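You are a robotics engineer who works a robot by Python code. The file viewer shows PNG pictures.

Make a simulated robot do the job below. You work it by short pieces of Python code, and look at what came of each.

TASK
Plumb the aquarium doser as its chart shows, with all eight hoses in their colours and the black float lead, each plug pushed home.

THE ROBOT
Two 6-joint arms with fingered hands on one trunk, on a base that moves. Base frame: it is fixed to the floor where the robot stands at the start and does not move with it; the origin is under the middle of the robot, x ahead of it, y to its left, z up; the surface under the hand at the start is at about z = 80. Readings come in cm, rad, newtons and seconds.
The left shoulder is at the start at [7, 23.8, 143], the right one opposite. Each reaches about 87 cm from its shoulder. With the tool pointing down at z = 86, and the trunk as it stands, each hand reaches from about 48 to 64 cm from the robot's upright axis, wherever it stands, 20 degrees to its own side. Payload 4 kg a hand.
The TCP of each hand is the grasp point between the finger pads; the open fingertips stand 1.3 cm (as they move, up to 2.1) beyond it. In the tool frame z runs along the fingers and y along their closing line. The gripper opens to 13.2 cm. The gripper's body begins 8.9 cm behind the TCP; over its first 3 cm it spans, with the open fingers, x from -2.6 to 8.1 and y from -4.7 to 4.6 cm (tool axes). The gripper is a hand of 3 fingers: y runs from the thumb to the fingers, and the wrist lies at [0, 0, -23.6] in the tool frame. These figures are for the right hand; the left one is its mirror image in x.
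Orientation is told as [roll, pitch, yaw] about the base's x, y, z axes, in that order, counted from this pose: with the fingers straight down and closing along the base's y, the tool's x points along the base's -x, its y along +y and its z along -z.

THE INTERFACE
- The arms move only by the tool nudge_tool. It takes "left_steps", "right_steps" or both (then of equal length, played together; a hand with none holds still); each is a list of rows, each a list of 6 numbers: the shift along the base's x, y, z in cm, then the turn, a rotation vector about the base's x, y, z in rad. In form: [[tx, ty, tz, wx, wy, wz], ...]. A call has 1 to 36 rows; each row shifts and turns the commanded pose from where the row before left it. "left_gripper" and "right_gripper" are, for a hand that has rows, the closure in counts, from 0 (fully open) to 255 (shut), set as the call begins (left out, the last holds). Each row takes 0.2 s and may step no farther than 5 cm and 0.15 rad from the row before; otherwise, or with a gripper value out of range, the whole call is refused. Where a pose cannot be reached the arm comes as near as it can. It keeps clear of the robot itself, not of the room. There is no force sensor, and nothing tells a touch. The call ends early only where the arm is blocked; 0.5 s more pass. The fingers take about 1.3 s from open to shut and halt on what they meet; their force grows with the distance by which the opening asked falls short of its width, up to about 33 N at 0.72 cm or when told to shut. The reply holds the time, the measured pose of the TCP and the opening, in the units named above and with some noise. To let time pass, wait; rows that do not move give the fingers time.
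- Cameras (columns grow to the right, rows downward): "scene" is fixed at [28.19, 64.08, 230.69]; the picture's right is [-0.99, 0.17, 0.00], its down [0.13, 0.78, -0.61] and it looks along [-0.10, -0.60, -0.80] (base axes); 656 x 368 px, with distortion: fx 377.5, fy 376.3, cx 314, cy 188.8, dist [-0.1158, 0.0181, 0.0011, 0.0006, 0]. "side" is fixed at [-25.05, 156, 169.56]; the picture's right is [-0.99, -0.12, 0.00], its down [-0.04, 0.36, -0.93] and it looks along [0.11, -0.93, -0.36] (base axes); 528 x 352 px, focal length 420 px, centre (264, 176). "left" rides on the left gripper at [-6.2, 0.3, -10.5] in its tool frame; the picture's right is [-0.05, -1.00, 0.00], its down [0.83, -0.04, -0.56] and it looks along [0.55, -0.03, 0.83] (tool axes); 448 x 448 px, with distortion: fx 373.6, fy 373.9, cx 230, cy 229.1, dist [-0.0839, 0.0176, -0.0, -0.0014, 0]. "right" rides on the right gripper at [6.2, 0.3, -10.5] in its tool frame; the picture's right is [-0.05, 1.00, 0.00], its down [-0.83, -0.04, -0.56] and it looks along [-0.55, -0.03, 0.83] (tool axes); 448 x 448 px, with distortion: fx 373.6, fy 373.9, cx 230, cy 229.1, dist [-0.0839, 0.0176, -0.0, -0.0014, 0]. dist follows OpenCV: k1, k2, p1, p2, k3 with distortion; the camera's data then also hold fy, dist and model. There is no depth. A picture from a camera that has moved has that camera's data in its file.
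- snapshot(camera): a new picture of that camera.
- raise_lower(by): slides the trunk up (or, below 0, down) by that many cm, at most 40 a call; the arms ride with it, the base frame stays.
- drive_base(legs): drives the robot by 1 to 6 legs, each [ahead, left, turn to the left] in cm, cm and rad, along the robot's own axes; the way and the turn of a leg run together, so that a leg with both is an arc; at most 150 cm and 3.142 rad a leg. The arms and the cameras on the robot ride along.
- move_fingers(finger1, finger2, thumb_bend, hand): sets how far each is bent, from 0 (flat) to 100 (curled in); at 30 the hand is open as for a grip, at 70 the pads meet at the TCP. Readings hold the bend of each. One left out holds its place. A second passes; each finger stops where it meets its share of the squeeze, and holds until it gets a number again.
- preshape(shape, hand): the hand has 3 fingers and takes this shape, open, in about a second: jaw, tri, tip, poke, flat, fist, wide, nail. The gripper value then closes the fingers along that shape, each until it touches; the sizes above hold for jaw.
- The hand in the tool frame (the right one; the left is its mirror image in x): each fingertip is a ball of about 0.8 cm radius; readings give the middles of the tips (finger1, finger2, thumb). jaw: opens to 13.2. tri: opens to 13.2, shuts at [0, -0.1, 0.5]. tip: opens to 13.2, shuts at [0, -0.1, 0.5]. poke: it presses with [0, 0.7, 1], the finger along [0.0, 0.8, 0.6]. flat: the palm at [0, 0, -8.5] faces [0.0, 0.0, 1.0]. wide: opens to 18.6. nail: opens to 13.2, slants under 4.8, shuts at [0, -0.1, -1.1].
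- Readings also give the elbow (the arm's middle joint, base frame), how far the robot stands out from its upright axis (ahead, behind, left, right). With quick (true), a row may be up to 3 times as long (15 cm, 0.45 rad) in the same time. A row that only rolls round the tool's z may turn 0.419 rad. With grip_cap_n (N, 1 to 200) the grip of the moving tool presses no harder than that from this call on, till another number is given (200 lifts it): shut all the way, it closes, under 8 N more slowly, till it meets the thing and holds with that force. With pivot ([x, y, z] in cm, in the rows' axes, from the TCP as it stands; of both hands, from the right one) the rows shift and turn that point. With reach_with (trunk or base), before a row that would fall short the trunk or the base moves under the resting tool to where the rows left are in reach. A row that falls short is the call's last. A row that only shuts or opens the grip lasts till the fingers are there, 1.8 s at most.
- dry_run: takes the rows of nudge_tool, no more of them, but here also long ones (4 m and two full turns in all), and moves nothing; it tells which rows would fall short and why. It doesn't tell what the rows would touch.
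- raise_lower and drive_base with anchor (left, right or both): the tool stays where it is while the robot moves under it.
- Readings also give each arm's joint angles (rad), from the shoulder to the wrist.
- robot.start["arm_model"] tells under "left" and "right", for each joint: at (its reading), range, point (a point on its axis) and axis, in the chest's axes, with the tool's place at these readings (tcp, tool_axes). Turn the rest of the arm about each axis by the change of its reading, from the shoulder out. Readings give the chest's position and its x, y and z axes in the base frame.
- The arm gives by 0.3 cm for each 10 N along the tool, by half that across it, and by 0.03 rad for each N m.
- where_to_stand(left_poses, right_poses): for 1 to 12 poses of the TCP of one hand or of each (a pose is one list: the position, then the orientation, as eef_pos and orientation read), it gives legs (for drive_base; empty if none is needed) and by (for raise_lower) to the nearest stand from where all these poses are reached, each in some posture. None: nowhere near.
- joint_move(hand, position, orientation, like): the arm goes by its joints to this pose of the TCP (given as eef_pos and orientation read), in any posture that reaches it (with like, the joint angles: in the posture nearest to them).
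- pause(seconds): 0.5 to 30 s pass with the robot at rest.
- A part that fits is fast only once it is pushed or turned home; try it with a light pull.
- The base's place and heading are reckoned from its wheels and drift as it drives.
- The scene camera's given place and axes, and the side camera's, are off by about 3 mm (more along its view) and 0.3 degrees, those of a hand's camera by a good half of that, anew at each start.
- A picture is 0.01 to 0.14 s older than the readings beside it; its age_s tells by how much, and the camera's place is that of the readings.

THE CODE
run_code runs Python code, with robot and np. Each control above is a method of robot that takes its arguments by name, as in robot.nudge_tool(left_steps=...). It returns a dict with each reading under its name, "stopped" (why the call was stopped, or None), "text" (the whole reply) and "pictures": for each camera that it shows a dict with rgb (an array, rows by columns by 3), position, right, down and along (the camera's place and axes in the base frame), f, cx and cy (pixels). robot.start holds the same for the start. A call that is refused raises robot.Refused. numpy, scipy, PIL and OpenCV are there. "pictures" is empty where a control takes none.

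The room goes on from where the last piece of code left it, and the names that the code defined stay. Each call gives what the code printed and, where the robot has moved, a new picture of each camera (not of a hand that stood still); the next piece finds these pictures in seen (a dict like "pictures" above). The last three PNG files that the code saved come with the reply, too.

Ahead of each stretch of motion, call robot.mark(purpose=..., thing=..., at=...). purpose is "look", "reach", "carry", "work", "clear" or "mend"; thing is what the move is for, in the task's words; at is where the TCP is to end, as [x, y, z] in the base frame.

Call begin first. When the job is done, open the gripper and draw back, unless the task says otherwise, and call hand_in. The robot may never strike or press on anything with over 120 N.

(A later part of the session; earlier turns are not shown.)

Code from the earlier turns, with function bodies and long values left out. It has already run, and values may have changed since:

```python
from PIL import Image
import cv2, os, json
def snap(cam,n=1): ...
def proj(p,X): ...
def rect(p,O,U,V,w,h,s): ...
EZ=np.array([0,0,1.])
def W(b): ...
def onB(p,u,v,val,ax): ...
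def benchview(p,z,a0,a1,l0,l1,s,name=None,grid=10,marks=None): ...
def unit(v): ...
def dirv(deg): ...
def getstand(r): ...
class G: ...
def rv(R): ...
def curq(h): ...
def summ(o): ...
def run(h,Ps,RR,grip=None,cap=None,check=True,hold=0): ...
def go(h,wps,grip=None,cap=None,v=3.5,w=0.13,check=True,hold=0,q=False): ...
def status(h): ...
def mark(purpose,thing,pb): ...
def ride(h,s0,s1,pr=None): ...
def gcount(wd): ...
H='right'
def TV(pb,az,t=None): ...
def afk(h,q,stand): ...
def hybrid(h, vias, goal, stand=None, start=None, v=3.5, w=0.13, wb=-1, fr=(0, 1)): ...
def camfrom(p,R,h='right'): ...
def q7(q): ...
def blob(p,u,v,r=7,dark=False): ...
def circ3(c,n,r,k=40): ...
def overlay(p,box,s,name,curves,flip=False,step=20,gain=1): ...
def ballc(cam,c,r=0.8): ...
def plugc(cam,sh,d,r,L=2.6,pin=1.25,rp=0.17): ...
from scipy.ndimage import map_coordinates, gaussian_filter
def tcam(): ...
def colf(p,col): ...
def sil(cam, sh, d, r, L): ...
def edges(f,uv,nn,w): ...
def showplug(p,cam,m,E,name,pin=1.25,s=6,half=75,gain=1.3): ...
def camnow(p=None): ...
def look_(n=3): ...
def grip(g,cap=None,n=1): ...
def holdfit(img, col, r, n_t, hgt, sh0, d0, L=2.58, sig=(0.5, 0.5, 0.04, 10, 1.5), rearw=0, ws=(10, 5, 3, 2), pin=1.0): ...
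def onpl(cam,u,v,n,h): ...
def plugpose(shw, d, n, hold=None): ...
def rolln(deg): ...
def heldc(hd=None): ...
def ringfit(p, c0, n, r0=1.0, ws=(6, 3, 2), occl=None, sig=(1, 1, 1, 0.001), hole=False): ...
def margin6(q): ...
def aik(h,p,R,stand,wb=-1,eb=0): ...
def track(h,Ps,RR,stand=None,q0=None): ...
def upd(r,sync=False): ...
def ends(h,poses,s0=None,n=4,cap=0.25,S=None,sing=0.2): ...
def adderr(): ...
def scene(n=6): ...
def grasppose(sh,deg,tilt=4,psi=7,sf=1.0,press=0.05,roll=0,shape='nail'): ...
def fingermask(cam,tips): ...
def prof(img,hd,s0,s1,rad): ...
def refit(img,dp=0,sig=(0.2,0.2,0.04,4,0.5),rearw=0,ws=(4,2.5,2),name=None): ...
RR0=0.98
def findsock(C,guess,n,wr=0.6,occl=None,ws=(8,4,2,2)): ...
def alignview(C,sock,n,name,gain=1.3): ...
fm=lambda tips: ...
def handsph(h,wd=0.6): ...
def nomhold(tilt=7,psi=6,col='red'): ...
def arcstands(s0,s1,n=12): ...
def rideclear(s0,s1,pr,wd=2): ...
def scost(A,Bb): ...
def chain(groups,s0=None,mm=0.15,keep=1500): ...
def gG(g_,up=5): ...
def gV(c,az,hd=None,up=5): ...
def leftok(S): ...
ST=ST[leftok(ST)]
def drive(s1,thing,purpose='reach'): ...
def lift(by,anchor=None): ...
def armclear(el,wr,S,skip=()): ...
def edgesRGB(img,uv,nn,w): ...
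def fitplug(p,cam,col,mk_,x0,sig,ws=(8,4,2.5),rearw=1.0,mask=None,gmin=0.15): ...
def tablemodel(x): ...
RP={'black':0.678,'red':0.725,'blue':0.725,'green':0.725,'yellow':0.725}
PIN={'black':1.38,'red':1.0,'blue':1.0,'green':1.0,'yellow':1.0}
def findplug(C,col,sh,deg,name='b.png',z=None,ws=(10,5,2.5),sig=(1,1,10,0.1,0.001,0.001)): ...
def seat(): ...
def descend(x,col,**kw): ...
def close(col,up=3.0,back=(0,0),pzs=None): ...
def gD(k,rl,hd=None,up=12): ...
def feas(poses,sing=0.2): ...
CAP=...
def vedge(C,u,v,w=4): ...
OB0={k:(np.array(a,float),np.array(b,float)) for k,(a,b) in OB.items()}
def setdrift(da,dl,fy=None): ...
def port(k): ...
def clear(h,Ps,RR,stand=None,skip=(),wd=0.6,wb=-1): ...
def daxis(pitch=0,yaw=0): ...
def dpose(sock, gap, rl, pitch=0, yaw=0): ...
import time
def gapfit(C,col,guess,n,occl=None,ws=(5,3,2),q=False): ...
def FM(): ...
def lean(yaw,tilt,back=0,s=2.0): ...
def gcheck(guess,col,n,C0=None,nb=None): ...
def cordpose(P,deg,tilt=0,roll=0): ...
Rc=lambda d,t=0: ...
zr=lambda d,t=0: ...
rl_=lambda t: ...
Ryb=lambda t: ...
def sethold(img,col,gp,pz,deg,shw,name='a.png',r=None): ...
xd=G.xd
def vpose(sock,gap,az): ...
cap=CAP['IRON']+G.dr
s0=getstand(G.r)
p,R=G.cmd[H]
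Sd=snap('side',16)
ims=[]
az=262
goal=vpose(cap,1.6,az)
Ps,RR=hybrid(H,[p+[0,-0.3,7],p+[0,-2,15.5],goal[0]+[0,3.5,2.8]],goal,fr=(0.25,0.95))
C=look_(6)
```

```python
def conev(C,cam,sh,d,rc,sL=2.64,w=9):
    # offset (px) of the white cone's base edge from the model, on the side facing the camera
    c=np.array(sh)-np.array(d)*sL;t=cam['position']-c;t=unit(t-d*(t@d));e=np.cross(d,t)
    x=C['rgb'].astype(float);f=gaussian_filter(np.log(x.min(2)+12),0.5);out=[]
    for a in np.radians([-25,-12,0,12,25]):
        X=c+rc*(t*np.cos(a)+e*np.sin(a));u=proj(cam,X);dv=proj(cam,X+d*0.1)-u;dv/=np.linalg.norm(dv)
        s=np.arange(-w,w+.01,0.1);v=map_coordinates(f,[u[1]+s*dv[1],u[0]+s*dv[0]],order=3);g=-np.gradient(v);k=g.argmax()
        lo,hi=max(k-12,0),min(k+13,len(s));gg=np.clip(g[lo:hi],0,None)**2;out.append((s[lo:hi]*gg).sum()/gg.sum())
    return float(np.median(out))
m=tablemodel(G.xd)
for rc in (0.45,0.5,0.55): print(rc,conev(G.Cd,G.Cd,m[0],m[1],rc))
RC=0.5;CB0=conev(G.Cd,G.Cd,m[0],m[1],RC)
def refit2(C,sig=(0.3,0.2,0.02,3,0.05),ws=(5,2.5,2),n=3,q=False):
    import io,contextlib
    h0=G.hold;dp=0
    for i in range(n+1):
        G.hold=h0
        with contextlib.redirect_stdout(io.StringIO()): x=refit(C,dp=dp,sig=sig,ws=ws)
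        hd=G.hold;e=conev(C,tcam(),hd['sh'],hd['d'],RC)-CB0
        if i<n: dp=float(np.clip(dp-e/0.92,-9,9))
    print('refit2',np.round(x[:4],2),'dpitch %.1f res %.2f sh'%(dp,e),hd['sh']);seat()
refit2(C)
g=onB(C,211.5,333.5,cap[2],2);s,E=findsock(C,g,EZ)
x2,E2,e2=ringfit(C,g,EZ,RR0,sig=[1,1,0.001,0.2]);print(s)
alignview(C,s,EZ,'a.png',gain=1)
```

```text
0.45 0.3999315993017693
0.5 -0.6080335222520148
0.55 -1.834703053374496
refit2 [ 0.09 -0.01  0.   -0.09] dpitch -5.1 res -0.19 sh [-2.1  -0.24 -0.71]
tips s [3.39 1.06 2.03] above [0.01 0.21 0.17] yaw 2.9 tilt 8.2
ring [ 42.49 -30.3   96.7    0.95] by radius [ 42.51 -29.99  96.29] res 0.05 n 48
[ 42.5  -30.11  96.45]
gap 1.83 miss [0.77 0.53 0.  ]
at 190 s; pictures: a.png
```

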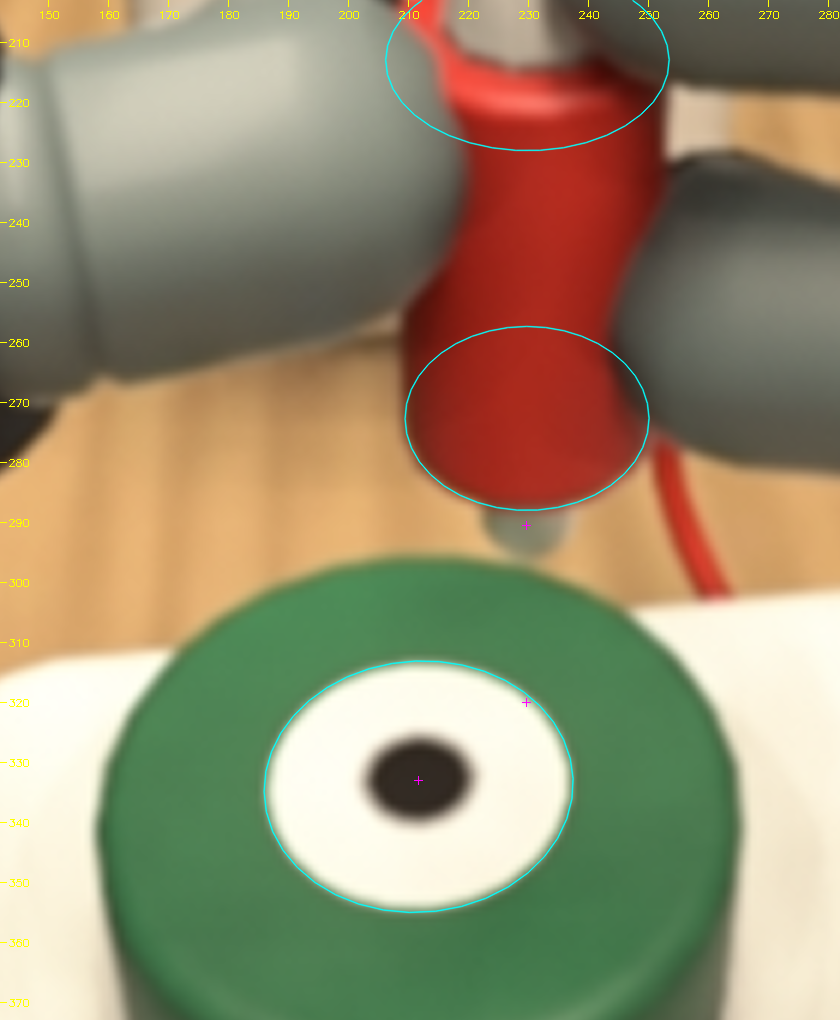

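```python
def conev(C,cam,sh,d,rc,sL=2.64,w=9):
    c=np.array(sh)-np.array(d)*sL;t=cam['position']-c;t=unit(t-d*(t@d));e=np.cross(d,t)
    x=C['rgb'].astype(float);f=gaussian_filter((x.min(2)+5)/(x.max(2)+5),0.5);out=[]
    for a in np.radians([-25,-12,0,12,25]):
        X=c+rc*(t*np.cos(a)+e*np.sin(a));u=proj(cam,X);dv=proj(cam,X+d*0.1)-u;dv/=np.linalg.norm(dv)
        s=np.arange(-w,w+.01,0.1);v=map_coordinates(f,[u[1]+s*dv[1],u[0]+s*dv[0]],order=3);g=-np.gradient(v);k=g.argmax()
        lo,hi=max(k-12,0),min(k+13,len(s));gg=np.clip(g[lo:hi],0,None)**2;out.append((s[lo:hi]*gg).sum()/gg.sum())
    return float(np.median(out))
m=tablemodel(G.xd);CB0=conev(G.Cd,G.Cd,m[0],m[1],RC);print(CB0)
off=G.off.copy();G.off=np.array([-0.115,0.19,-0.175]);rr=G.r
sethold(G.Ch,'red',G.gp,79.77,xd[2],[xd[0],xd[1],xd[5]],name=None);G.off=off
refit2(G.Ch);refit2(C)
alignview(C,s,EZ,'a.png',gain=1)
```

```text
-0.5987518393823423
hold [ 0.01 -0.2  -0.   -2.05 -0.07] rms 0.48 n 21 sh [-2.06 -0.21 -0.84] d [-1.   -0.06  0.05]
tips s [3.33 0.99 1.94] above [0.18 0.17 0.22] yaw 3.4 tilt 3.1
refit2 [ 0.02 -0.   -0.    0.09] dpitch -0.8 res -0.02 sh [-2.08 -0.21 -0.82]
tips s [3.35 1.01 1.97] above [0.16 0.18 0.21] yaw 3.3 tilt 3.9
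refit2 [-0.09 -0.02 -0.    0.57] dpitch 3.0 res 0.05 sh [-1.99 -0.22 -0.9 ]
tips s [3.24 0.9  1.88] above [0.25 0.15 0.24] yaw 2.7 tilt 0.9
gap 1.95 miss [ 0.71 -0.02  0.  ]
at 190 s; pictures: a.png
```

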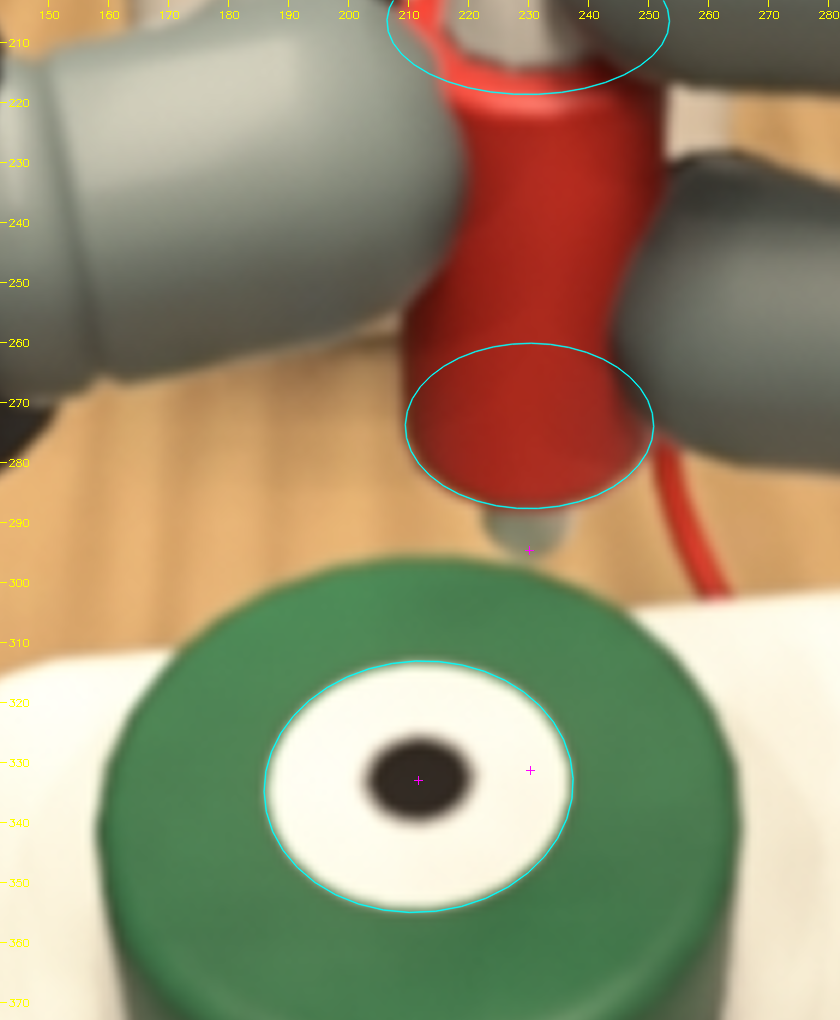

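```python
sock=np.array([42.5,-30.02,96.33])
mark('work','red hose plug into the IRON bottle',vpose(sock,-1,az)[0])
g=vpose(sock,0.4,az);go(H,[(g[0]+[0,0,0.6],g[1]),g],v=0.8,w=0.04)
def acheck(guess,n,name='a.png',wr=0.8,gain=1.2):
    C=look_(6);refit2(C);hd=G.hold;cam=tcam()
    c0=proj(cam,hd['sh']);rad=373.6*hd['r']/((hd['sh']-cam['position'])@cam['along']);fm_=FM()
    oc=lambda uv:fm_(uv)*~((np.abs(uv[:,0]-c0[0])<rad+2)&(uv[:,1]<c0[1]+rad*0.75+3))*~((np.abs(uv[:,0]-c0[0])<10)&(uv[:,1]<c0[1]+26))
    s,E=findsock(C,guess,n,wr=wr,occl=oc);alignview(C,s,n,name,gain=gain);return C,s
C,s=acheck(sock,EZ,gain=1)
```

```text
t=191.2 right [ 42.78 -29.2   99.79] err [-0.06  0.08 -0.02] [-0.002, 0.001, -0.001] w 0.45 q [-0.28  0.81  0.94  2.58 -1.64 -0.73] tips [[1.2, 0.79, -1.2], [-1.15, 1.01, -1.06], [-0.07, -1.2, -1.17]]
refit2 [ 0.   -0.   -0.01 -0.02] dpitch 0.1 res -0.01 sh [-2.   -0.22 -0.9 ]
tips s [3.24 0.91 1.88] above [0.26 0.15 0.24] yaw 2.7 tilt 0.8
ring [ 42.63 -29.99  96.33   0.98] by radius [ 42.63 -29.94  96.29] res 0.05 n 34
gap 0.43 miss [-0.13 -0.07  0.  ]
at 191 s; pictures: scene, right, side, a.png
```

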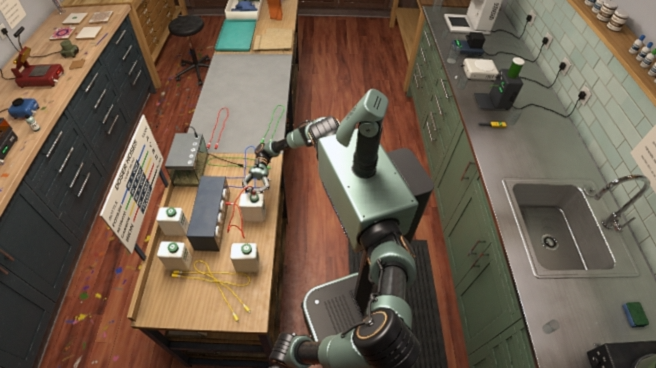

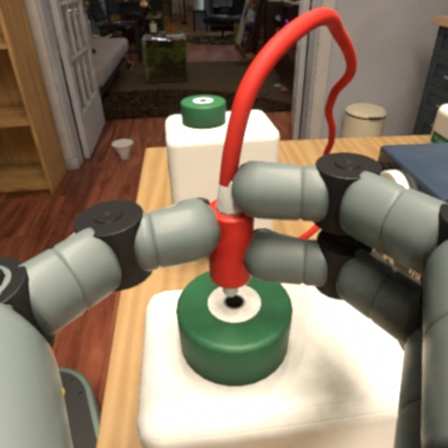

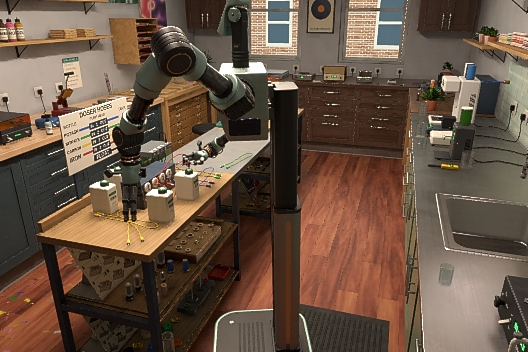

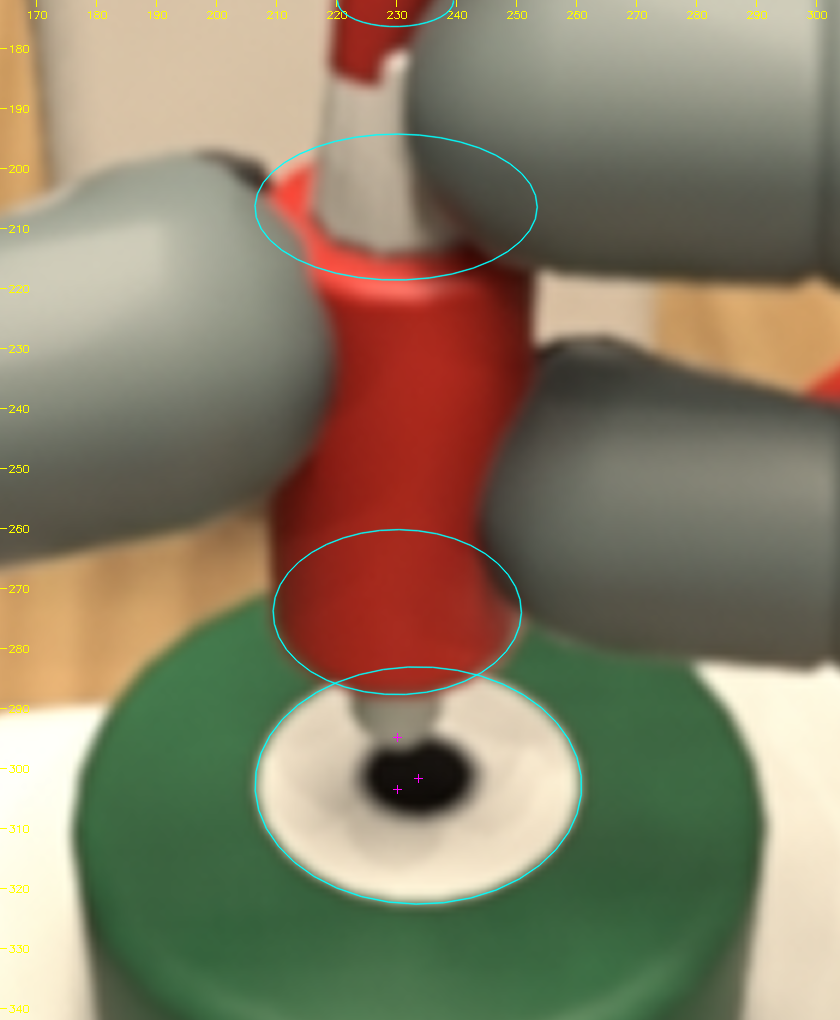

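```python
sock=s.copy()
Ps=np.array([vpose(sock,g_,az)[0] for g_ in (0.25,0.0,-0.3,-0.55)]);RR=np.array([vpose(sock,0,az)[1]]*4)
run(H,Ps,RR);status(H)
C,s=acheck(sock,EZ,gain=1)
```

```text
t=196.5 right [ 42.89 -28.96  98.72] err [-0.09  0.26 -0.11] [0.005, 0.002, -0.0] w 0.41 q [-0.22  0.77  0.85  2.53 -1.68 -0.73] tips [[1.2, 0.79, -1.2], [-1.15, 1.01, -1.06], [-0.07, -1.2, -1.17]]
refit2 [-0.02  0.01 -0.    0.49] dpitch 0.1 res 0.00 sh [-1.97 -0.2  -0.9 ]
tips s [3.21 0.87 1.87] above [0.26 0.15 0.25] yaw 2.2 tilt 0.7
ring [ 42.62 -30.05  96.3    0.98] by radius [ 42.63 -30.01  96.27] res 0.06 n 32
gap -0.50 miss [0.02 0.06 0.  ]
at 197 s; pictures: scene, right, side, a.png
```

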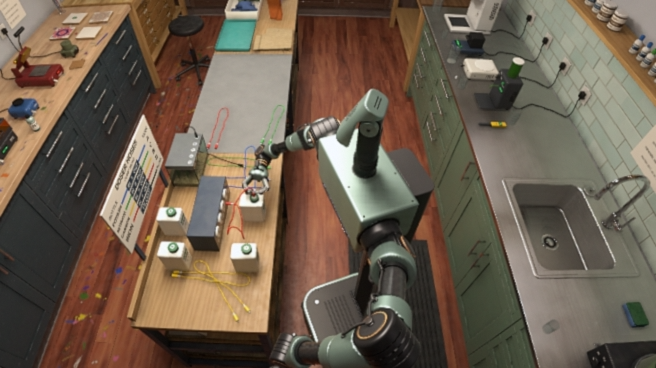

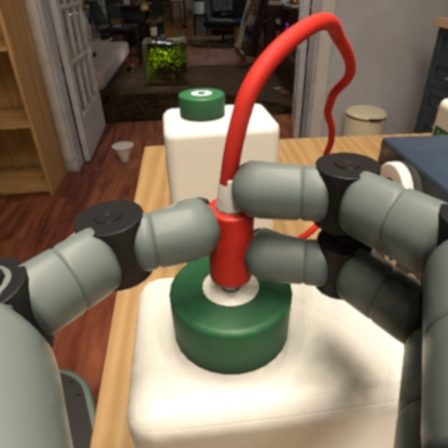

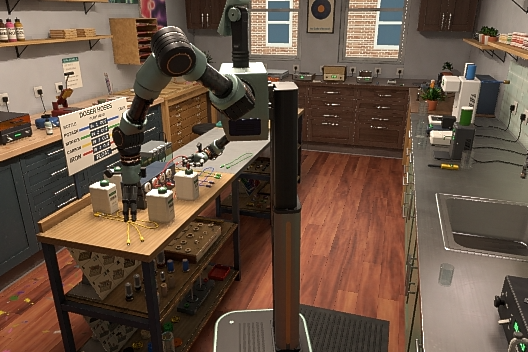

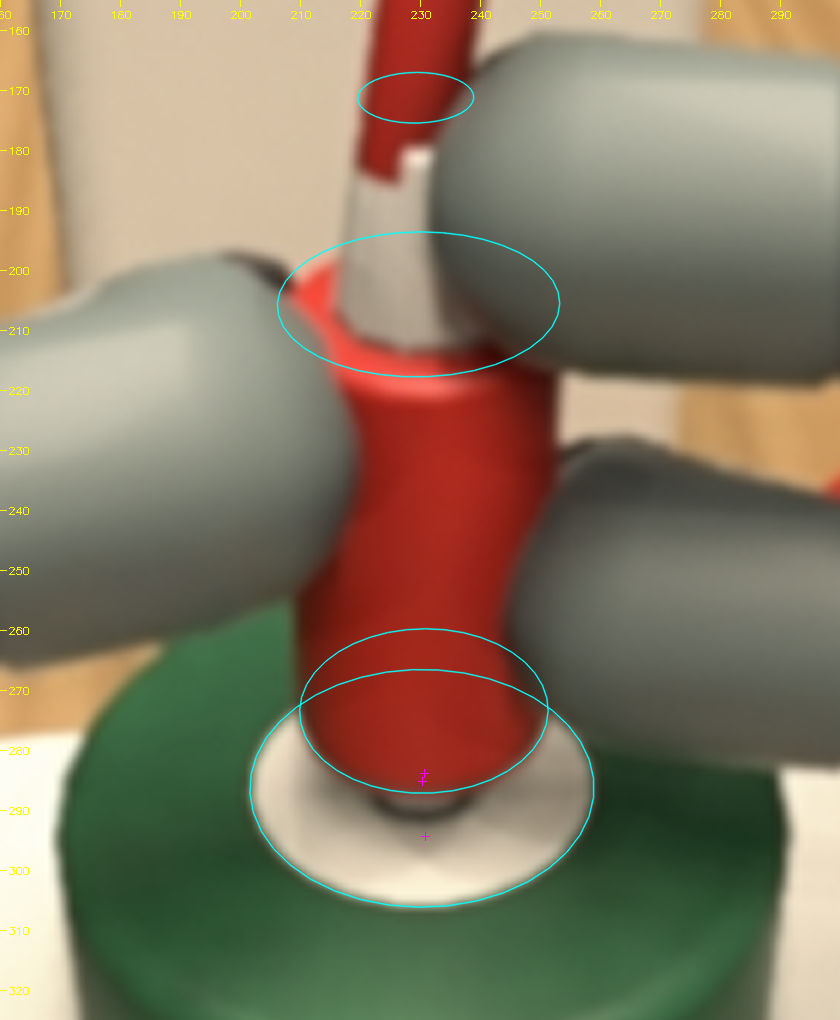

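```python
p,R=G.cmd[H]
run(H,np.array([p-EZ*0.3,p-EZ*0.6,p-EZ*0.85]),np.array([R]*3),hold=1);status(H)
def gcheck(col,n):
    C=look_(6);refit2(C,sig=(0.5,0.3,0.03,4,0.05),ws=(8,4,2))
    hd=G.hold;p,R=G.cmd[H];g=p+G.off+R@(hd['sh']+hd['d']*0.08)
    x,y=gapfit(C,col,g,n,occl=FM(),q=True);x,y=gapfit(C,col,x[:3],n,occl=FM())
    c=proj(C,W(x[:3])).round();box=(c[0]-50,c[1]-100,c[0]+50,c[1]+40)
    m=G.gm;cur=plugc(C,m[0],m[1],m[2],m[3],0.01)[:1]+[proj(C,circ3(W(x[:3]),W(n),x[3]))]
    Image.fromarray(np.hstack([overlay(C,np.array(box),6,None,[],gain=1.2),overlay(C,np.array(box),6,None,cur,gain=1.2)])).save('a.png')
    return C,x,y
C,x,y=gcheck('red',EZ)
```

```text
t=197.6 right [ 42.94 -28.96  98.19] err [-0.04  0.26  0.21] [0.005, -0.0, -0.001] w 0.41 q [-0.18  0.76  0.81  2.5  -1.71 -0.74] tips [[1.12, 0.8, -1.12], [-1.15, 1.01, -1.06], [-0.07, -1.2, -1.17]]
refit2 [-0.01  0.02 -0.01  0.33] dpitch 0.4 res -0.04 sh [-1.96 -0.19 -0.9 ]
tips s [3.12 0.86 1.86] above [0.21 0.16 0.26] yaw 1.9 tilt 0.3
ring [ 42.66 -29.89  95.85   0.99] gap 0.018 lat -0.010 r 0.685 yaw -0.5 rms 0.19
at 198 s; pictures: scene, right, side, a.png
```

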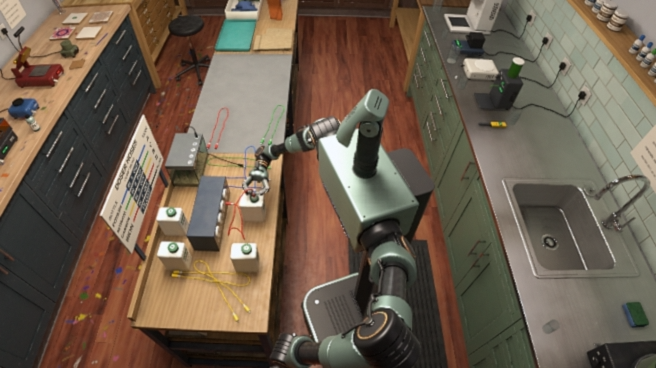

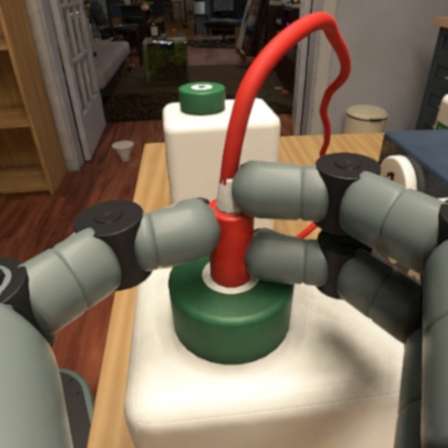

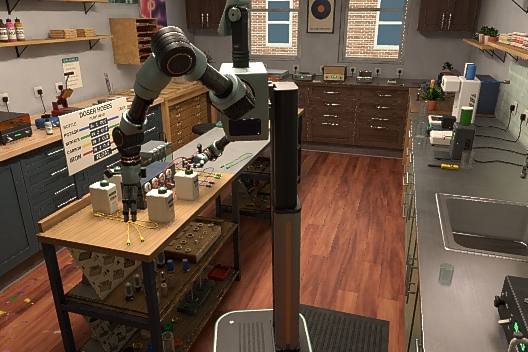

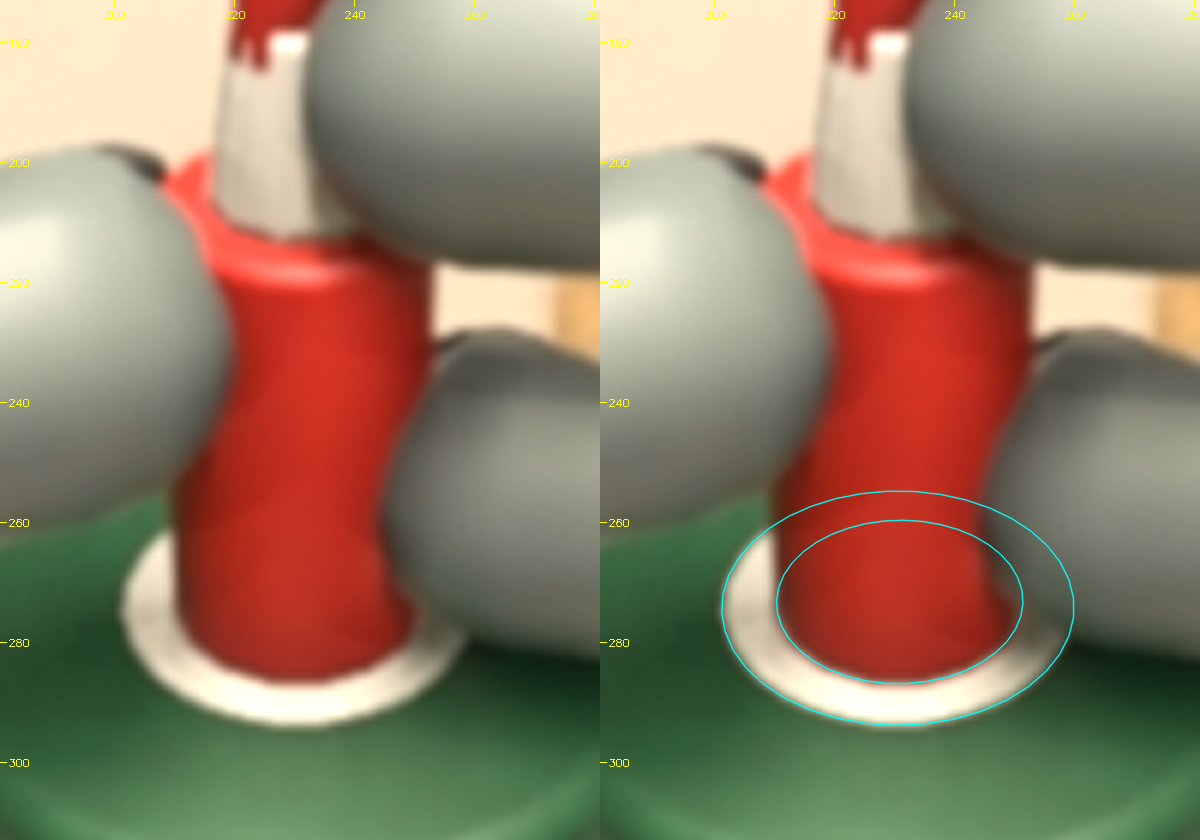

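```python
def release(col,n,thing,guess,side=None,wd=2.2,dist=3.0):
    p,R=G.cmd[H];n=np.array(n,float);up=-R[:,2];up=unit(up-n*min(0,up@n)) if side is None else unit(side)
    p1=p+n*0.4
    Ps=np.array([p+n*0.1,p1,p1+up*0.5,p1+up*1.6,p1+up*dist]);RR=np.array([R]*5)
    mark('clear',thing,p1+up*8)
    run(H,Ps,RR,grip=gcount(wd),cap=200);status(H)
    C=look_(6)
    x,y=gapfit(C,col,guess,n,occl=FM(),q=True,ws=(8,4,2));x,y=gapfit(C,col,x[:3],n,occl=FM())
    c=proj(C,W(x[:3])).round();overlay(C,np.array([c[0]-70,c[1]-100,c[0]+70,c[1]+40]),5,'a.png',[],gain=1.2);return C
C=release('red',EZ,'red hose plug in the IRON bottle',np.array([42.62,-30.0,96.3]))
S=scene(8);benchview(S,80.6,30,92,-115,-25,12,'b.png')
```

```text
t=198.9 right [ 42.34 -32.01  98.2 ] err [-0.21  0.18 -0.22] [0.005, 0.004, -0.003] w 2.32 q [-0.14  0.78  0.68  2.49 -1.81 -0.78] tips [[1.2, 1.87, -1.1], [-1.14, 2.06, -1.14], [-0.1, -2.02, -1.21]]
ring [ 42.76 -29.88  96.3    0.98] gap 0.027 lat 0.000 r 0.680 yaw -0.3 rms 0.13
at 199 s; pictures: scene, right, side, a.png, b.png
```

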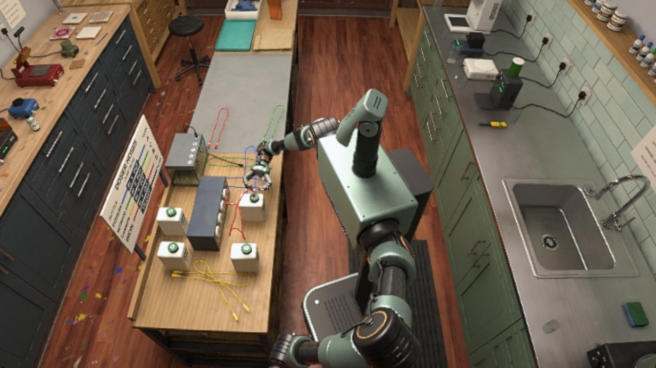

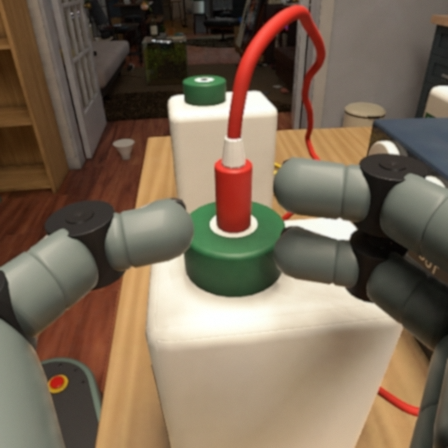

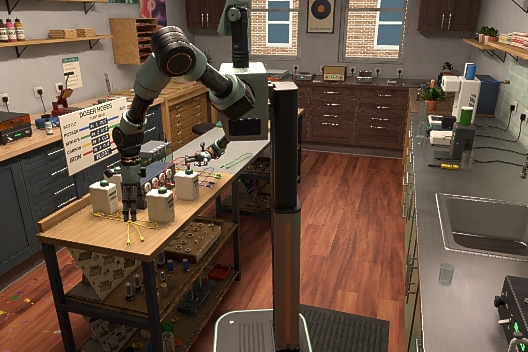

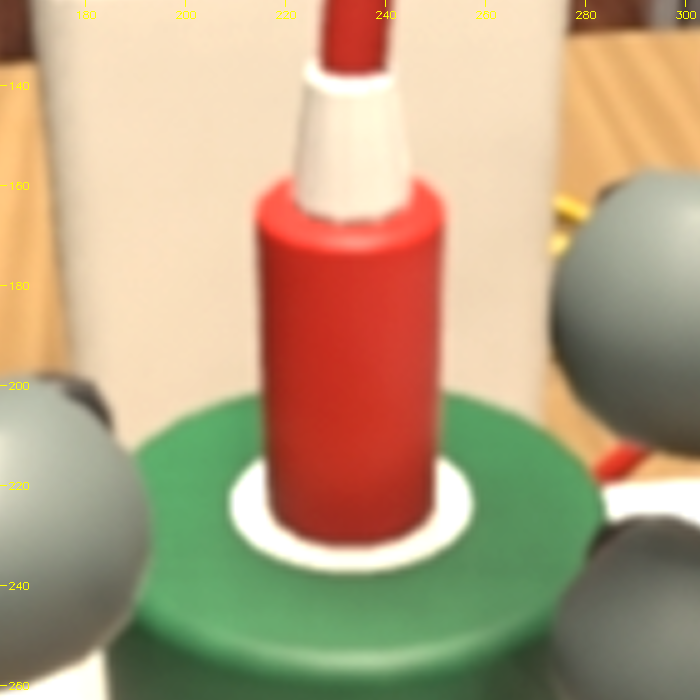

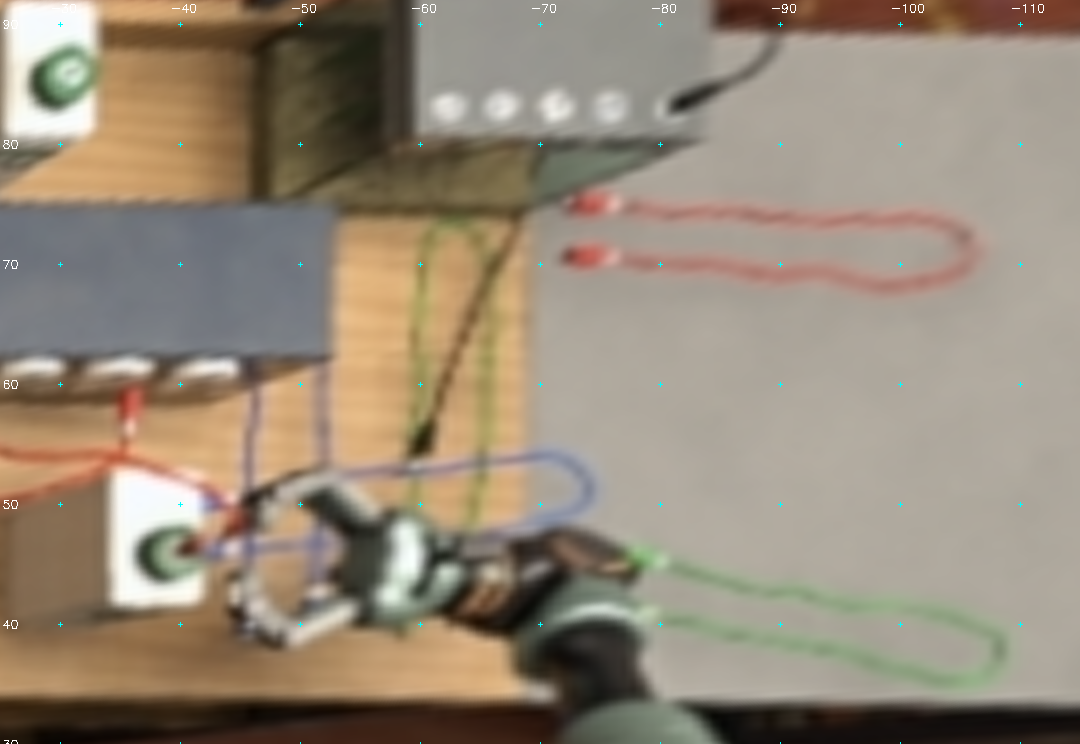

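```python
for k in ('red','blue','green','yellow'): RP[k]=0.69
CAP['IRON']=np.array([43.0,-29.3,96.3])
for k in CAP: CAP[k][2]=96.3
OB0['pI']=(np.array([42,-30.3,96.]),np.array([48.,-22,107.]))
setdrift(-0.3,-0.7)
TK={k:np.array([75.7,l,97.]) for k,l in zip('ABCD',(-48.5,-52.6,-56.6,-60.6))};TK['F']=np.array([75.7,-65.3,97.])
gA=grasppose(np.array([75,-72.6,80.69])+G.dr,87,7,6,1.0,0.15)
gB=grasppose(np.array([66,-76,80.69])+G.dr,70,5,3,1.0,0.15)
s0=getstand(G.r)
print(chain([gG(gA),gD('out4',-14),gG(gB),gV(TK['D']+G.dr,168)]))
print(chain([gG(gA),gV(TK['D']+G.dr,168),gG(gB),gD('out4',-14)]))
print(chain([gG(gA)+gD('out4',-14)]))
print(chain([gG(gA)+gV(TK['D']+G.dr,168)]))
```

```text
no stand, best 0.132712796708351
([([0.0, -69.0, 134.0, 0.9], 0.13), ([0.0, -69.0, 134.0, 0.9], 0.16), ([0.0, -66.0, 134.0, 0.7], 0.32), ([0.0, -66.0, 134.0, 0.7], 0.16)], 148.62340262778804)
no stand, best 0.132712796708351
([([-2.0, -75.0, 119.0, 0.7], 0.13), ([-4.0, -75.0, 119.0, 0.7], 0.37), ([-6.0, -75.0, 119.0, 0.7], 0.16), ([-8.0, -75.0, 119.0, 0.7], 0.17)], 147.99009572159594)
no stand, best 0.132712796708351
([([0.0, -69.0, 134.0, 0.8], 0.13)], 111.49791513361909)
no stand, best 0.132712796708351
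([([0.0, -72.0, 131.0, 0.7], 0.13)], 116.21349130549409)
at 199 s; pictures: none, as the robot has not moved
```

```python
OB0['pF']=(np.array([74.5,-68.5,97.]),np.array([82,-64.3,106.]));setdrift(-0.3,-0.7)
gK=grasppose(np.array([54.3,-59.7,80.9])+G.dr,160,7,6,1.0,0.15)
sets=dict(A=gG(gA),O4=gD('out4',-14),B=gG(gB),D=gV(TK['D']+G.dr,168),K=gG(gK),F=gD('float',-6))
MM={k:feas(v) for k,v in sets.items()}
def top(keys,n=6):
    M=np.min([MM[k] for k in keys],0);i=np.argsort(-M)[:n]
    for j in i: print(keys,ST[j].round(2).tolist(),round(float(M[j]),2),{k:round(float(MM[k][j]),2) for k in MM})
top(['A','O4']);top(['A','O4','B','D'])
```

```text
['A', 'O4'] [0.0, -84.0, 131.0, 1.0] 0.28 {'A': 0.28, 'O4': 0.28, 'B': 0.06, 'D': 0.14, 'K': 0.14, 'F': 0.12}
['A', 'O4'] [0.0, -81.0, 134.0, 1.0] 0.28 {'A': 0.28, 'O4': 0.3, 'B': 0.05, 'D': 0.06, 'K': 0.15, 'F': 0.14}
['A', 'O4'] [2.0, -81.0, 137.0, 1.0] 0.28 {'A': 0.28, 'O4': 0.34, 'B': 0.19, 'D': -0.1, 'K': 0.17, 'F': 0.2}
['A', 'O4'] [2.0, -78.0, 137.0, 1.0] 0.28 {'A': 0.28, 'O4': 0.31, 'B': 0.03, 'D': -0.1, 'K': 0.14, 'F': 0.16}
['A', 'O4'] [2.0, -84.0, 134.0, 1.0] 0.28 {'A': 0.28, 'O4': 0.3, 'B': 0.19, 'D': 0.06, 'K': 0.15, 'F': 0.18}
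['A', 'O4'] [2.0, -81.0, 134.0, 1.0] 0.28 {'A': 0.28, 'O4': 0.28, 'B': -0.1, 'D': 0.08, 'K': 0.12, 'F': 0.12}
['A', 'O4', 'B', 'D'] [-2.0, -84.0, 125.0, 0.9] 0.25 {'A': 0.28, 'O4': 0.25, 'B': 0.28, 'D': 0.31, 'K': -0.1, 'F': 0.09}
['A', 'O4', 'B', 'D'] [-4.0, -84.0, 122.0, 0.9] 0.22 {'A': 0.28, 'O4': 0.22, 'B': 0.26, 'D': 0.37, 'K': -0.1, 'F': 0.06}
['A', 'O4', 'B', 'D'] [0.0, -84.0, 128.0, 0.9] 0.21 {'A': 0.28, 'O4': 0.21, 'B': 0.33, 'D': 0.23, 'K': 0.03, 'F': 0.12}
['A', 'O4', 'B', 'D'] [0.0, -84.0, 125.0, 0.9] 0.21 {'A': 0.28, 'O4': 0.21, 'B': 0.24, 'D': 0.33, 'K': -0.1, 'F': 0.06}
['A', 'O4', 'B', 'D'] [-2.0, -81.0, 128.0, 0.9] 0.21 {'A': 0.28, 'O4': 0.24, 'B': 0.21, 'D': 0.25, 'K': 0.05, 'F': 0.08}
['A', 'O4', 'B', 'D'] [-4.0, -78.0, 125.0, 0.8] 0.2 {'A': 0.21, 'O4': 0.2, 'B': 0.36, 'D': 0.35, 'K': -0.1, 'F': 0.05}
at 199 s; pictures: none, as the robot has not moved
```

```python
s0=getstand(G.r);s1=np.array([0,-81,129.5,0.9])
for k,v in sets.items(): print(k,[round(float(aik(H,p_,R_,s1,-1)[1]),2) for p_,R_ in v],np.round(aik(H,*v[0],s1,-1)[0],2))
s1h=np.r_[s1[:2],s0[2],s1[3]]
for end,t in (([64,-88,105],15),([64,-88,105],25),([66,-86,104],10),([66,-90,104],10)):
    tgt=(np.array(end,float),Rc(93,t));goal=ride(H,s1h,s0,tgt);q,m,el,wr=aik(H,*goal,s0,-1)
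    p,R=G.cmd[H]
    Ps,RR=hybrid(H,[p+[0.5,-4,2]],goal,fr=(0.15,1),w=0.14)
    print(end,t,goal[0],summ(track(H,Ps,RR)),clear(H,Ps,RR,wd=6),rideclear(s0,s1h,goal,wd=8))
```

```text
A [0.37, 0.46] [ 0.33  0.73  1.08  0.8  -1.45 -2.63]
O4 [0.29, 0.26, 0.24] [ 0.67 -0.11  1.05 -0.05 -1.42 -0.7 ]
B [0.65, 0.66] [-0.14  0.91  1.61  0.93 -1.35 -1.92]
D [0.22, 0.37] [ 0.29  0.07  1.48 -1.28 -1.15  2.79]
K [0.2, 0.06] [ 0.27  0.28  1.5   0.39 -1.81  2.72]
F [0.3, 0.27, 0.09] [ 0.63 -0.1   1.13 -0.12 -1.58 -0.73]
[64, -88, 105] 15 [ 46.18 -41.71 105.  ] rows 53 minmargin -1.00@47 maxstep 0.46 endq [-0.63  1.57  1.86  1.51 -0.72 -2.04] elbowz 118 {'pI': (-1.8, 44, 21), 'cFR': (2.4, 44, 14), 'FR': (3.3, 44, 16)} ({}, 'base front 28.7', 'left hand', array([ -1.55, -26.22, 111.96]))
[64, -88, 105] 25 [ 46.18 -41.71 105.  ] rows 65 minmargin -1.00@59 maxstep 0.42 endq [-0.75  1.57  1.8   1.76 -0.46 -2.31] elbowz 121 {'pI': (-2.7, 44, 24), 'cFR': (-1.1, 52, 18), 'FR': (-0.9, 56, 16)} ({}, 'base front 28.7', 'left hand', array([ -1.55, -26.22, 111.96]))
[66, -86, 104] 10 [ 48.94 -41.09 104.  ] rows 38 minmargin -1.00@34 maxstep 0.28 endq [-0.55  1.57  1.79  1.54 -0.86 -2.1 ] elbowz 121 {'pI': (1.1, 14, 7), 'cFR': (3.2, 0, 1), 'FR': (3.7, 0, 1)} ({}, 'base front 28.7', 'left hand', array([ -1.55, -26.22, 111.96]))
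[66, -90, 104] 10 [ 46.8  -44.47 104.  ] rows 49 minmargin -1.00@44 maxstep 0.27 endq [-0.62  1.57  1.77  1.54 -0.8  -2.12] elbowz 121 {'pI': (0.3, 40, 31), 'cFR': (3.2, 0, 1), 'FR': (3.8, 0, 1)} ({}, 'base front 28.7', 'left hand', array([ -1.55, -26.22, 111.96]))
at 199 s; pictures: none, as the robot has not moved
```

```python
print(np.round(robot.start['arm_model']['right']['range'],2),len(ST),[np.unique(ST[:,k]).round(2).tolist() for k in range(4)])
def chain2(groups,s0=None,q0=None,mm=0.15,keep=1200,show=True):
    # groups: list of lists of alternatives (name,poses); cost = driving + lifting + wrist travel
    s0=getstand(G.r) if s0 is None else np.array(s0,float);prev=s0[None];pq=np.array(curq(H) if q0 is None else q0)[None];cost=np.zeros(1);hist=[]
    for alts in groups:
        Ss=[];Qs=[];Ms=[];Ns=[]
        for nm,poses in alts:
            M=feas(poses);i=np.where(M>mm)[0]
            if len(i)==0: i=np.argsort(-M)[:30]
            Ss.append(ST[i]);Ms.append(M[i]);Qs.append(aik(H,poses[0][0],poses[0][1],ST[i],-1)[0]);Ns+= [nm]*len(i)
        S=np.vstack(Ss);Q=np.vstack(Qs);M=np.concatenate(Ms);Ns=np.array(Ns)
        best=np.full(len(S),1e9,np.float32);bi=np.zeros(len(S),int)
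        for j in range(0,len(prev),400):
            dq=np.abs(pq[j:j+400,None,3:]-Q[None,:,3:]).astype(np.float32)
            tw=np.abs((pq[j:j+400,None,5]-Q[None,:,5])+(pq[j:j+400,None,3]-Q[None,:,3])*np.cos((pq[j:j+400,None,4]+Q[None,:,4])/2)).astype(np.float32)
            c=cost[j:j+400,None]+scost(prev[j:j+400],S)+8*dq[...,0]+10*tw+40*np.clip(tw-2.9,0,9)
            k=c.argmin(0);v=c.min(0);u=v<best;best[u]=v[u];bi[u]=k[u]+j
        best+=120*np.clip(0.28-M,0,1)+300*np.clip(mm-M,0,1)
        k=np.argsort(best);k=np.r_[k[:keep],k[keep::max(1,len(k)//keep)]]
        hist.append((S[k],bi[k],M[k],Q[k],Ns[k]));prev=S[k];pq=Q[k];cost=best[k]
    j=cost.argmin();out=[]
    for S,bi,M,Q,N in hist[::-1]: out.append((str(N[j]),S[j].round(2).tolist(),round(float(M[j]),2),Q[j].round(2).tolist()));j=bi[j]
    out=out[::-1]
    if show:
        for o in out: print(o)
        print('cost',float(cost.min()))
    return out
tD=[('D%d'%a_,gV(TK['D']+G.dr,a_)) for a_ in (140,155,168,180)]
t0=time.time()
chain2([[('A',gG(gA))],[('O4',gD('out4',-14))],[('B',gG(gB))],tD]);print(time.time()-t0)
chain2([[('A',gG(gA))],tD,[('B',gG(gB))],[('O4',gD('out4',-14))]])
```

```text
[[-1.15  2.97]
 [-0.4   2.57]
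 [ 0.    0.  ]
 [ 0.03  2.51]
 [-2.86  2.86]
 [-2.01  2.01]
 [-3.    3.  ]] 41658 [[-14.0, -12.0, -10.0, -8.0, -6.0, -4.0, -2.0, 0.0, 2.0, 4.0, 6.0], [-90.0, -87.0, -84.0, -81.0, -78.0, -75.0, -72.0, -69.0, -66.0, -63.0, -60.0, -57.0, -54.0, -51.0, -48.0, -45.0, -42.0, -39.0, -36.0, -33.0, -30.0, -27.0, -24.0, -21.0, -18.0, -15.0, -12.0, -9.0, -6.0, -3.0, 0.0, 3.0, 6.0, 9.0, 12.0, 15.0, 18.0, 21.0, 24.0, 27.0, 30.0, 33.0, 36.0, 39.0, 42.0, 45.0], [119.0, 122.0, 125.0, 128.0, 131.0, 134.0, 137.0, 140.0, 143.0, 146.0, 149.0], [0.1, 0.2, 0.3, 0.4, 0.5, 0.6, 0.7, 0.8, 0.9, 1.0]]
('A', [2.0, -78.0, 140.0, 1.0], 0.22, [0.14, 0.76, 0.86, 0.95, -1.13, -2.75])
('O4', [0.0, -78.0, 140.0, 1.0], 0.37, [0.49, 0.04, 1.01, 0.08, -1.2, -0.69])
('B', [-2.0, -78.0, 140.0, 1.0], 0.28, [-0.22, 0.85, 1.24, 0.99, -1.05, -2.14])
('D180', [2.0, -57.0, 140.0, 1.0], 0.25, [-0.64, 0.79, 1.73, -0.98, -1.15, -2.71])
cost 266.6281433105469
8.530771017074585
('A', [2.0, -72.0, 140.0, 1.0], 0.19, [-0.0, 0.85, 0.88, 1.12, -1.07, -2.82])
('D180', [2.0, -57.0, 140.0, 1.0], 0.25, [-0.64, 0.79, 1.73, -0.98, -1.15, -2.71])
('B', [-4.0, -63.0, 140.0, 0.7], 0.34, [0.12, 0.71, 0.98, 0.84, -1.18, -2.57])
('O4', [-4.0, -63.0, 140.0, 0.7], 0.31, [0.43, -0.05, 1.1, 0.07, -1.26, -0.96])
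cost 281.2086181640625
at 199 s; pictures: none, as the robot has not moved
```

```python
s0=getstand(G.r);s1=np.array([0,-78,140,1.0]);s1h=np.r_[s1[:2],s0[2],s1[3]]
res=[]
for a_ in (46,50,54):
  for l_ in (-44,-48,-52,-56):
    for z_ in (94,97,100):
      for t in (-5,5):
        goal=(np.array([a_,l_,z_],float),Rc(93-np.degrees(s1[3]-s0[3]),t));q,m,el,wr=aik(H,*goal,s0,-1)
        m=min(float(m),q[2]-0.62,1.35-q[1])
        if m>0.1:
            rc=rideclear(s0,s1h,goal,wd=7)[0];res.append((a_,l_,z_,t,round(m,2),ride(H,s0,s1h,goal)[0].round(1).tolist(),rc))
for r_ in res:
    if min([9]+[v[0] for v in r_[-1].values()])>2.5: print(r_)
print(rideclear(s0,s1h,goal)[1:])
```

```text
(50, -44, 94, -5, np.float64(0.29), [68.8, -78.0, 94.0], {'doser': (3.9, 0, 16), 'tank': (3.1, 9, 17)})
(50, -44, 94, 5, np.float64(0.11), [68.8, -78.0, 94.0], {'tank': (3.4, 9, 17)})
(50, -44, 97, -5, np.float64(0.15), [68.8, -78.0, 97.0], {})
(50, -48, 94, -5, np.float64(0.22), [71.3, -81.2, 94.0], {})
(50, -52, 94, -5, np.float64(0.19), [73.7, -84.3, 94.0], {})
(50, -56, 94, -5, np.float64(0.19), [76.2, -87.5, 94.0], {})
(50, -56, 94, 5, np.float64(0.11), [76.2, -87.5, 94.0], {})
(54, -52, 97, -5, np.float64(0.26), [76.9, -81.8, 97.0], {'tank': (3.1, 7, 16), 'pF': (3.0, 7, 18)})
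(54, -52, 97, 5, np.float64(0.15), [76.9, -81.8, 97.0], {'tank': (3.4, 6, 16), 'pF': (3.6, 6, 17)})
(54, -52, 100, -5, np.float64(0.16), [76.9, -81.8, 100.0], {'pF': (3.0, 7, 18)})
(54, -56, 94, -5, 0.26, [79.3, -85.0, 94.0], {'tank': (3.8, 5, 17)})
(54, -56, 94, 5, 0.15, [79.3, -85.0, 94.0], {})
(54, -56, 97, -5, np.float64(0.26), [79.3, -85.0, 97.0], {})
(54, -56, 97, 5, np.float64(0.18), [79.3, -85.0, 97.0], {})
(54, -56, 100, -5, np.float64(0.17), [79.3, -85.0, 100.0], {})
('base front 28.3', 'left hand', array([ -7.01, -23.65, 111.96]))
at 199 s; pictures: none, as the robot has not moved
```

```python
p,R=G.cmd[H]
goal=(np.array([50,-49.5,94.]),Rc(93-np.degrees(s1[3]-s0[3]),-5))
for via in ([[43.5,-37,99.5]],[[45,-38,99]],[[46,-38,100]]):
    Ps,RR=hybrid(H,via,goal,fr=(0.1,1),w=0.14);o=track(H,Ps,RR);cl=clear(H,Ps,RR,wd=2.2);print(summ(o),cl,np.degrees(sum(np.linalg.norm(rv(a.T@b)) for a,b in zip(RR[:-1],RR[1:]))),np.degrees(np.linalg.norm(rv(R.T@goal[1]))))
```

```text
rows 22 minmargin 0.03@0 maxstep 0.10 endq [-0.24  1.14  1.35  1.14 -1.28 -2.39] elbowz 121 {'cFR': (2.7, 0, 1), 'pI': (3.2, 0, 14), 'FR': (3.4, 0, 1)} 162.52137556189652 158.2418729742933
rows 23 minmargin -0.00@0 maxstep 0.09 endq [-0.24  1.14  1.35  1.14 -1.28 -2.39] elbowz 121 {'cFR': (2.5, 0, 14), 'pI': (3.0, 0, 14), 'FR': (3.1, 0, 1)} 164.6936856498507 158.2418729742933
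rows 23 minmargin 0.01@0 maxstep 0.09 endq [-0.24  1.14  1.35  1.14 -1.28 -2.39] elbowz 121 {'cFR': (2.4, 0, 1), 'pI': (2.7, 0, 14), 'FR': (3.3, 0, 1)} 164.06923234613515 158.2418729742933
at 199 s; pictures: none, as the robot has not moved
```

```python
Ps,RR=hybrid(H,[[42.8,-36.5,100.5]],goal,fr=(0.08,1),w=0.14);o=track(H,Ps,RR);cl=clear(H,Ps,RR,wd=2.2);print(summ(o),cl)
if min(x[1] for x in o)>0.03:
    mark('reach','second red hose, plug',gA[0])
    r=run(H,Ps,RR);status(H)
    if not r.get('stopped'):
        drive(s1h,'second red hose, plug',None)
        S=scene(6);benchview(S,80.6,30,92,-115,-25,12,'b.png')
        C=look_(4);Image.fromarray(cv2.resize(C['rgb'],None,fx=2,fy=2,interpolation=cv2.INTER_CUBIC)).save('a.png')
```

```text
rows 22 minmargin 0.06@0 maxstep 0.12 endq [-0.24  1.14  1.35  1.14 -1.28 -2.39] elbowz 121 {'cFR': (2.5, 0, 1), 'pI': (3.0, 0, 0), 'FR': (3.6, 0, 1)}
t=203.9 right [ 49.79 -49.38  93.85] err [-0.21  0.12 -0.15] [-0.002, 0.01, 0.005] w 2.32 q [-0.24  1.13  1.36  1.13 -1.29 -2.38] tips [[1.2, 1.87, -1.1], [-1.14, 2.06, -1.14], [-0.1, -2.02, -1.21]]
stand [ -1.04 -75.04 143.05   0.99] t 208.4 hand [ 70.32 -80.28  93.92]
at 208 s; pictures: scene, right, left, side, b.png, a.png
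```

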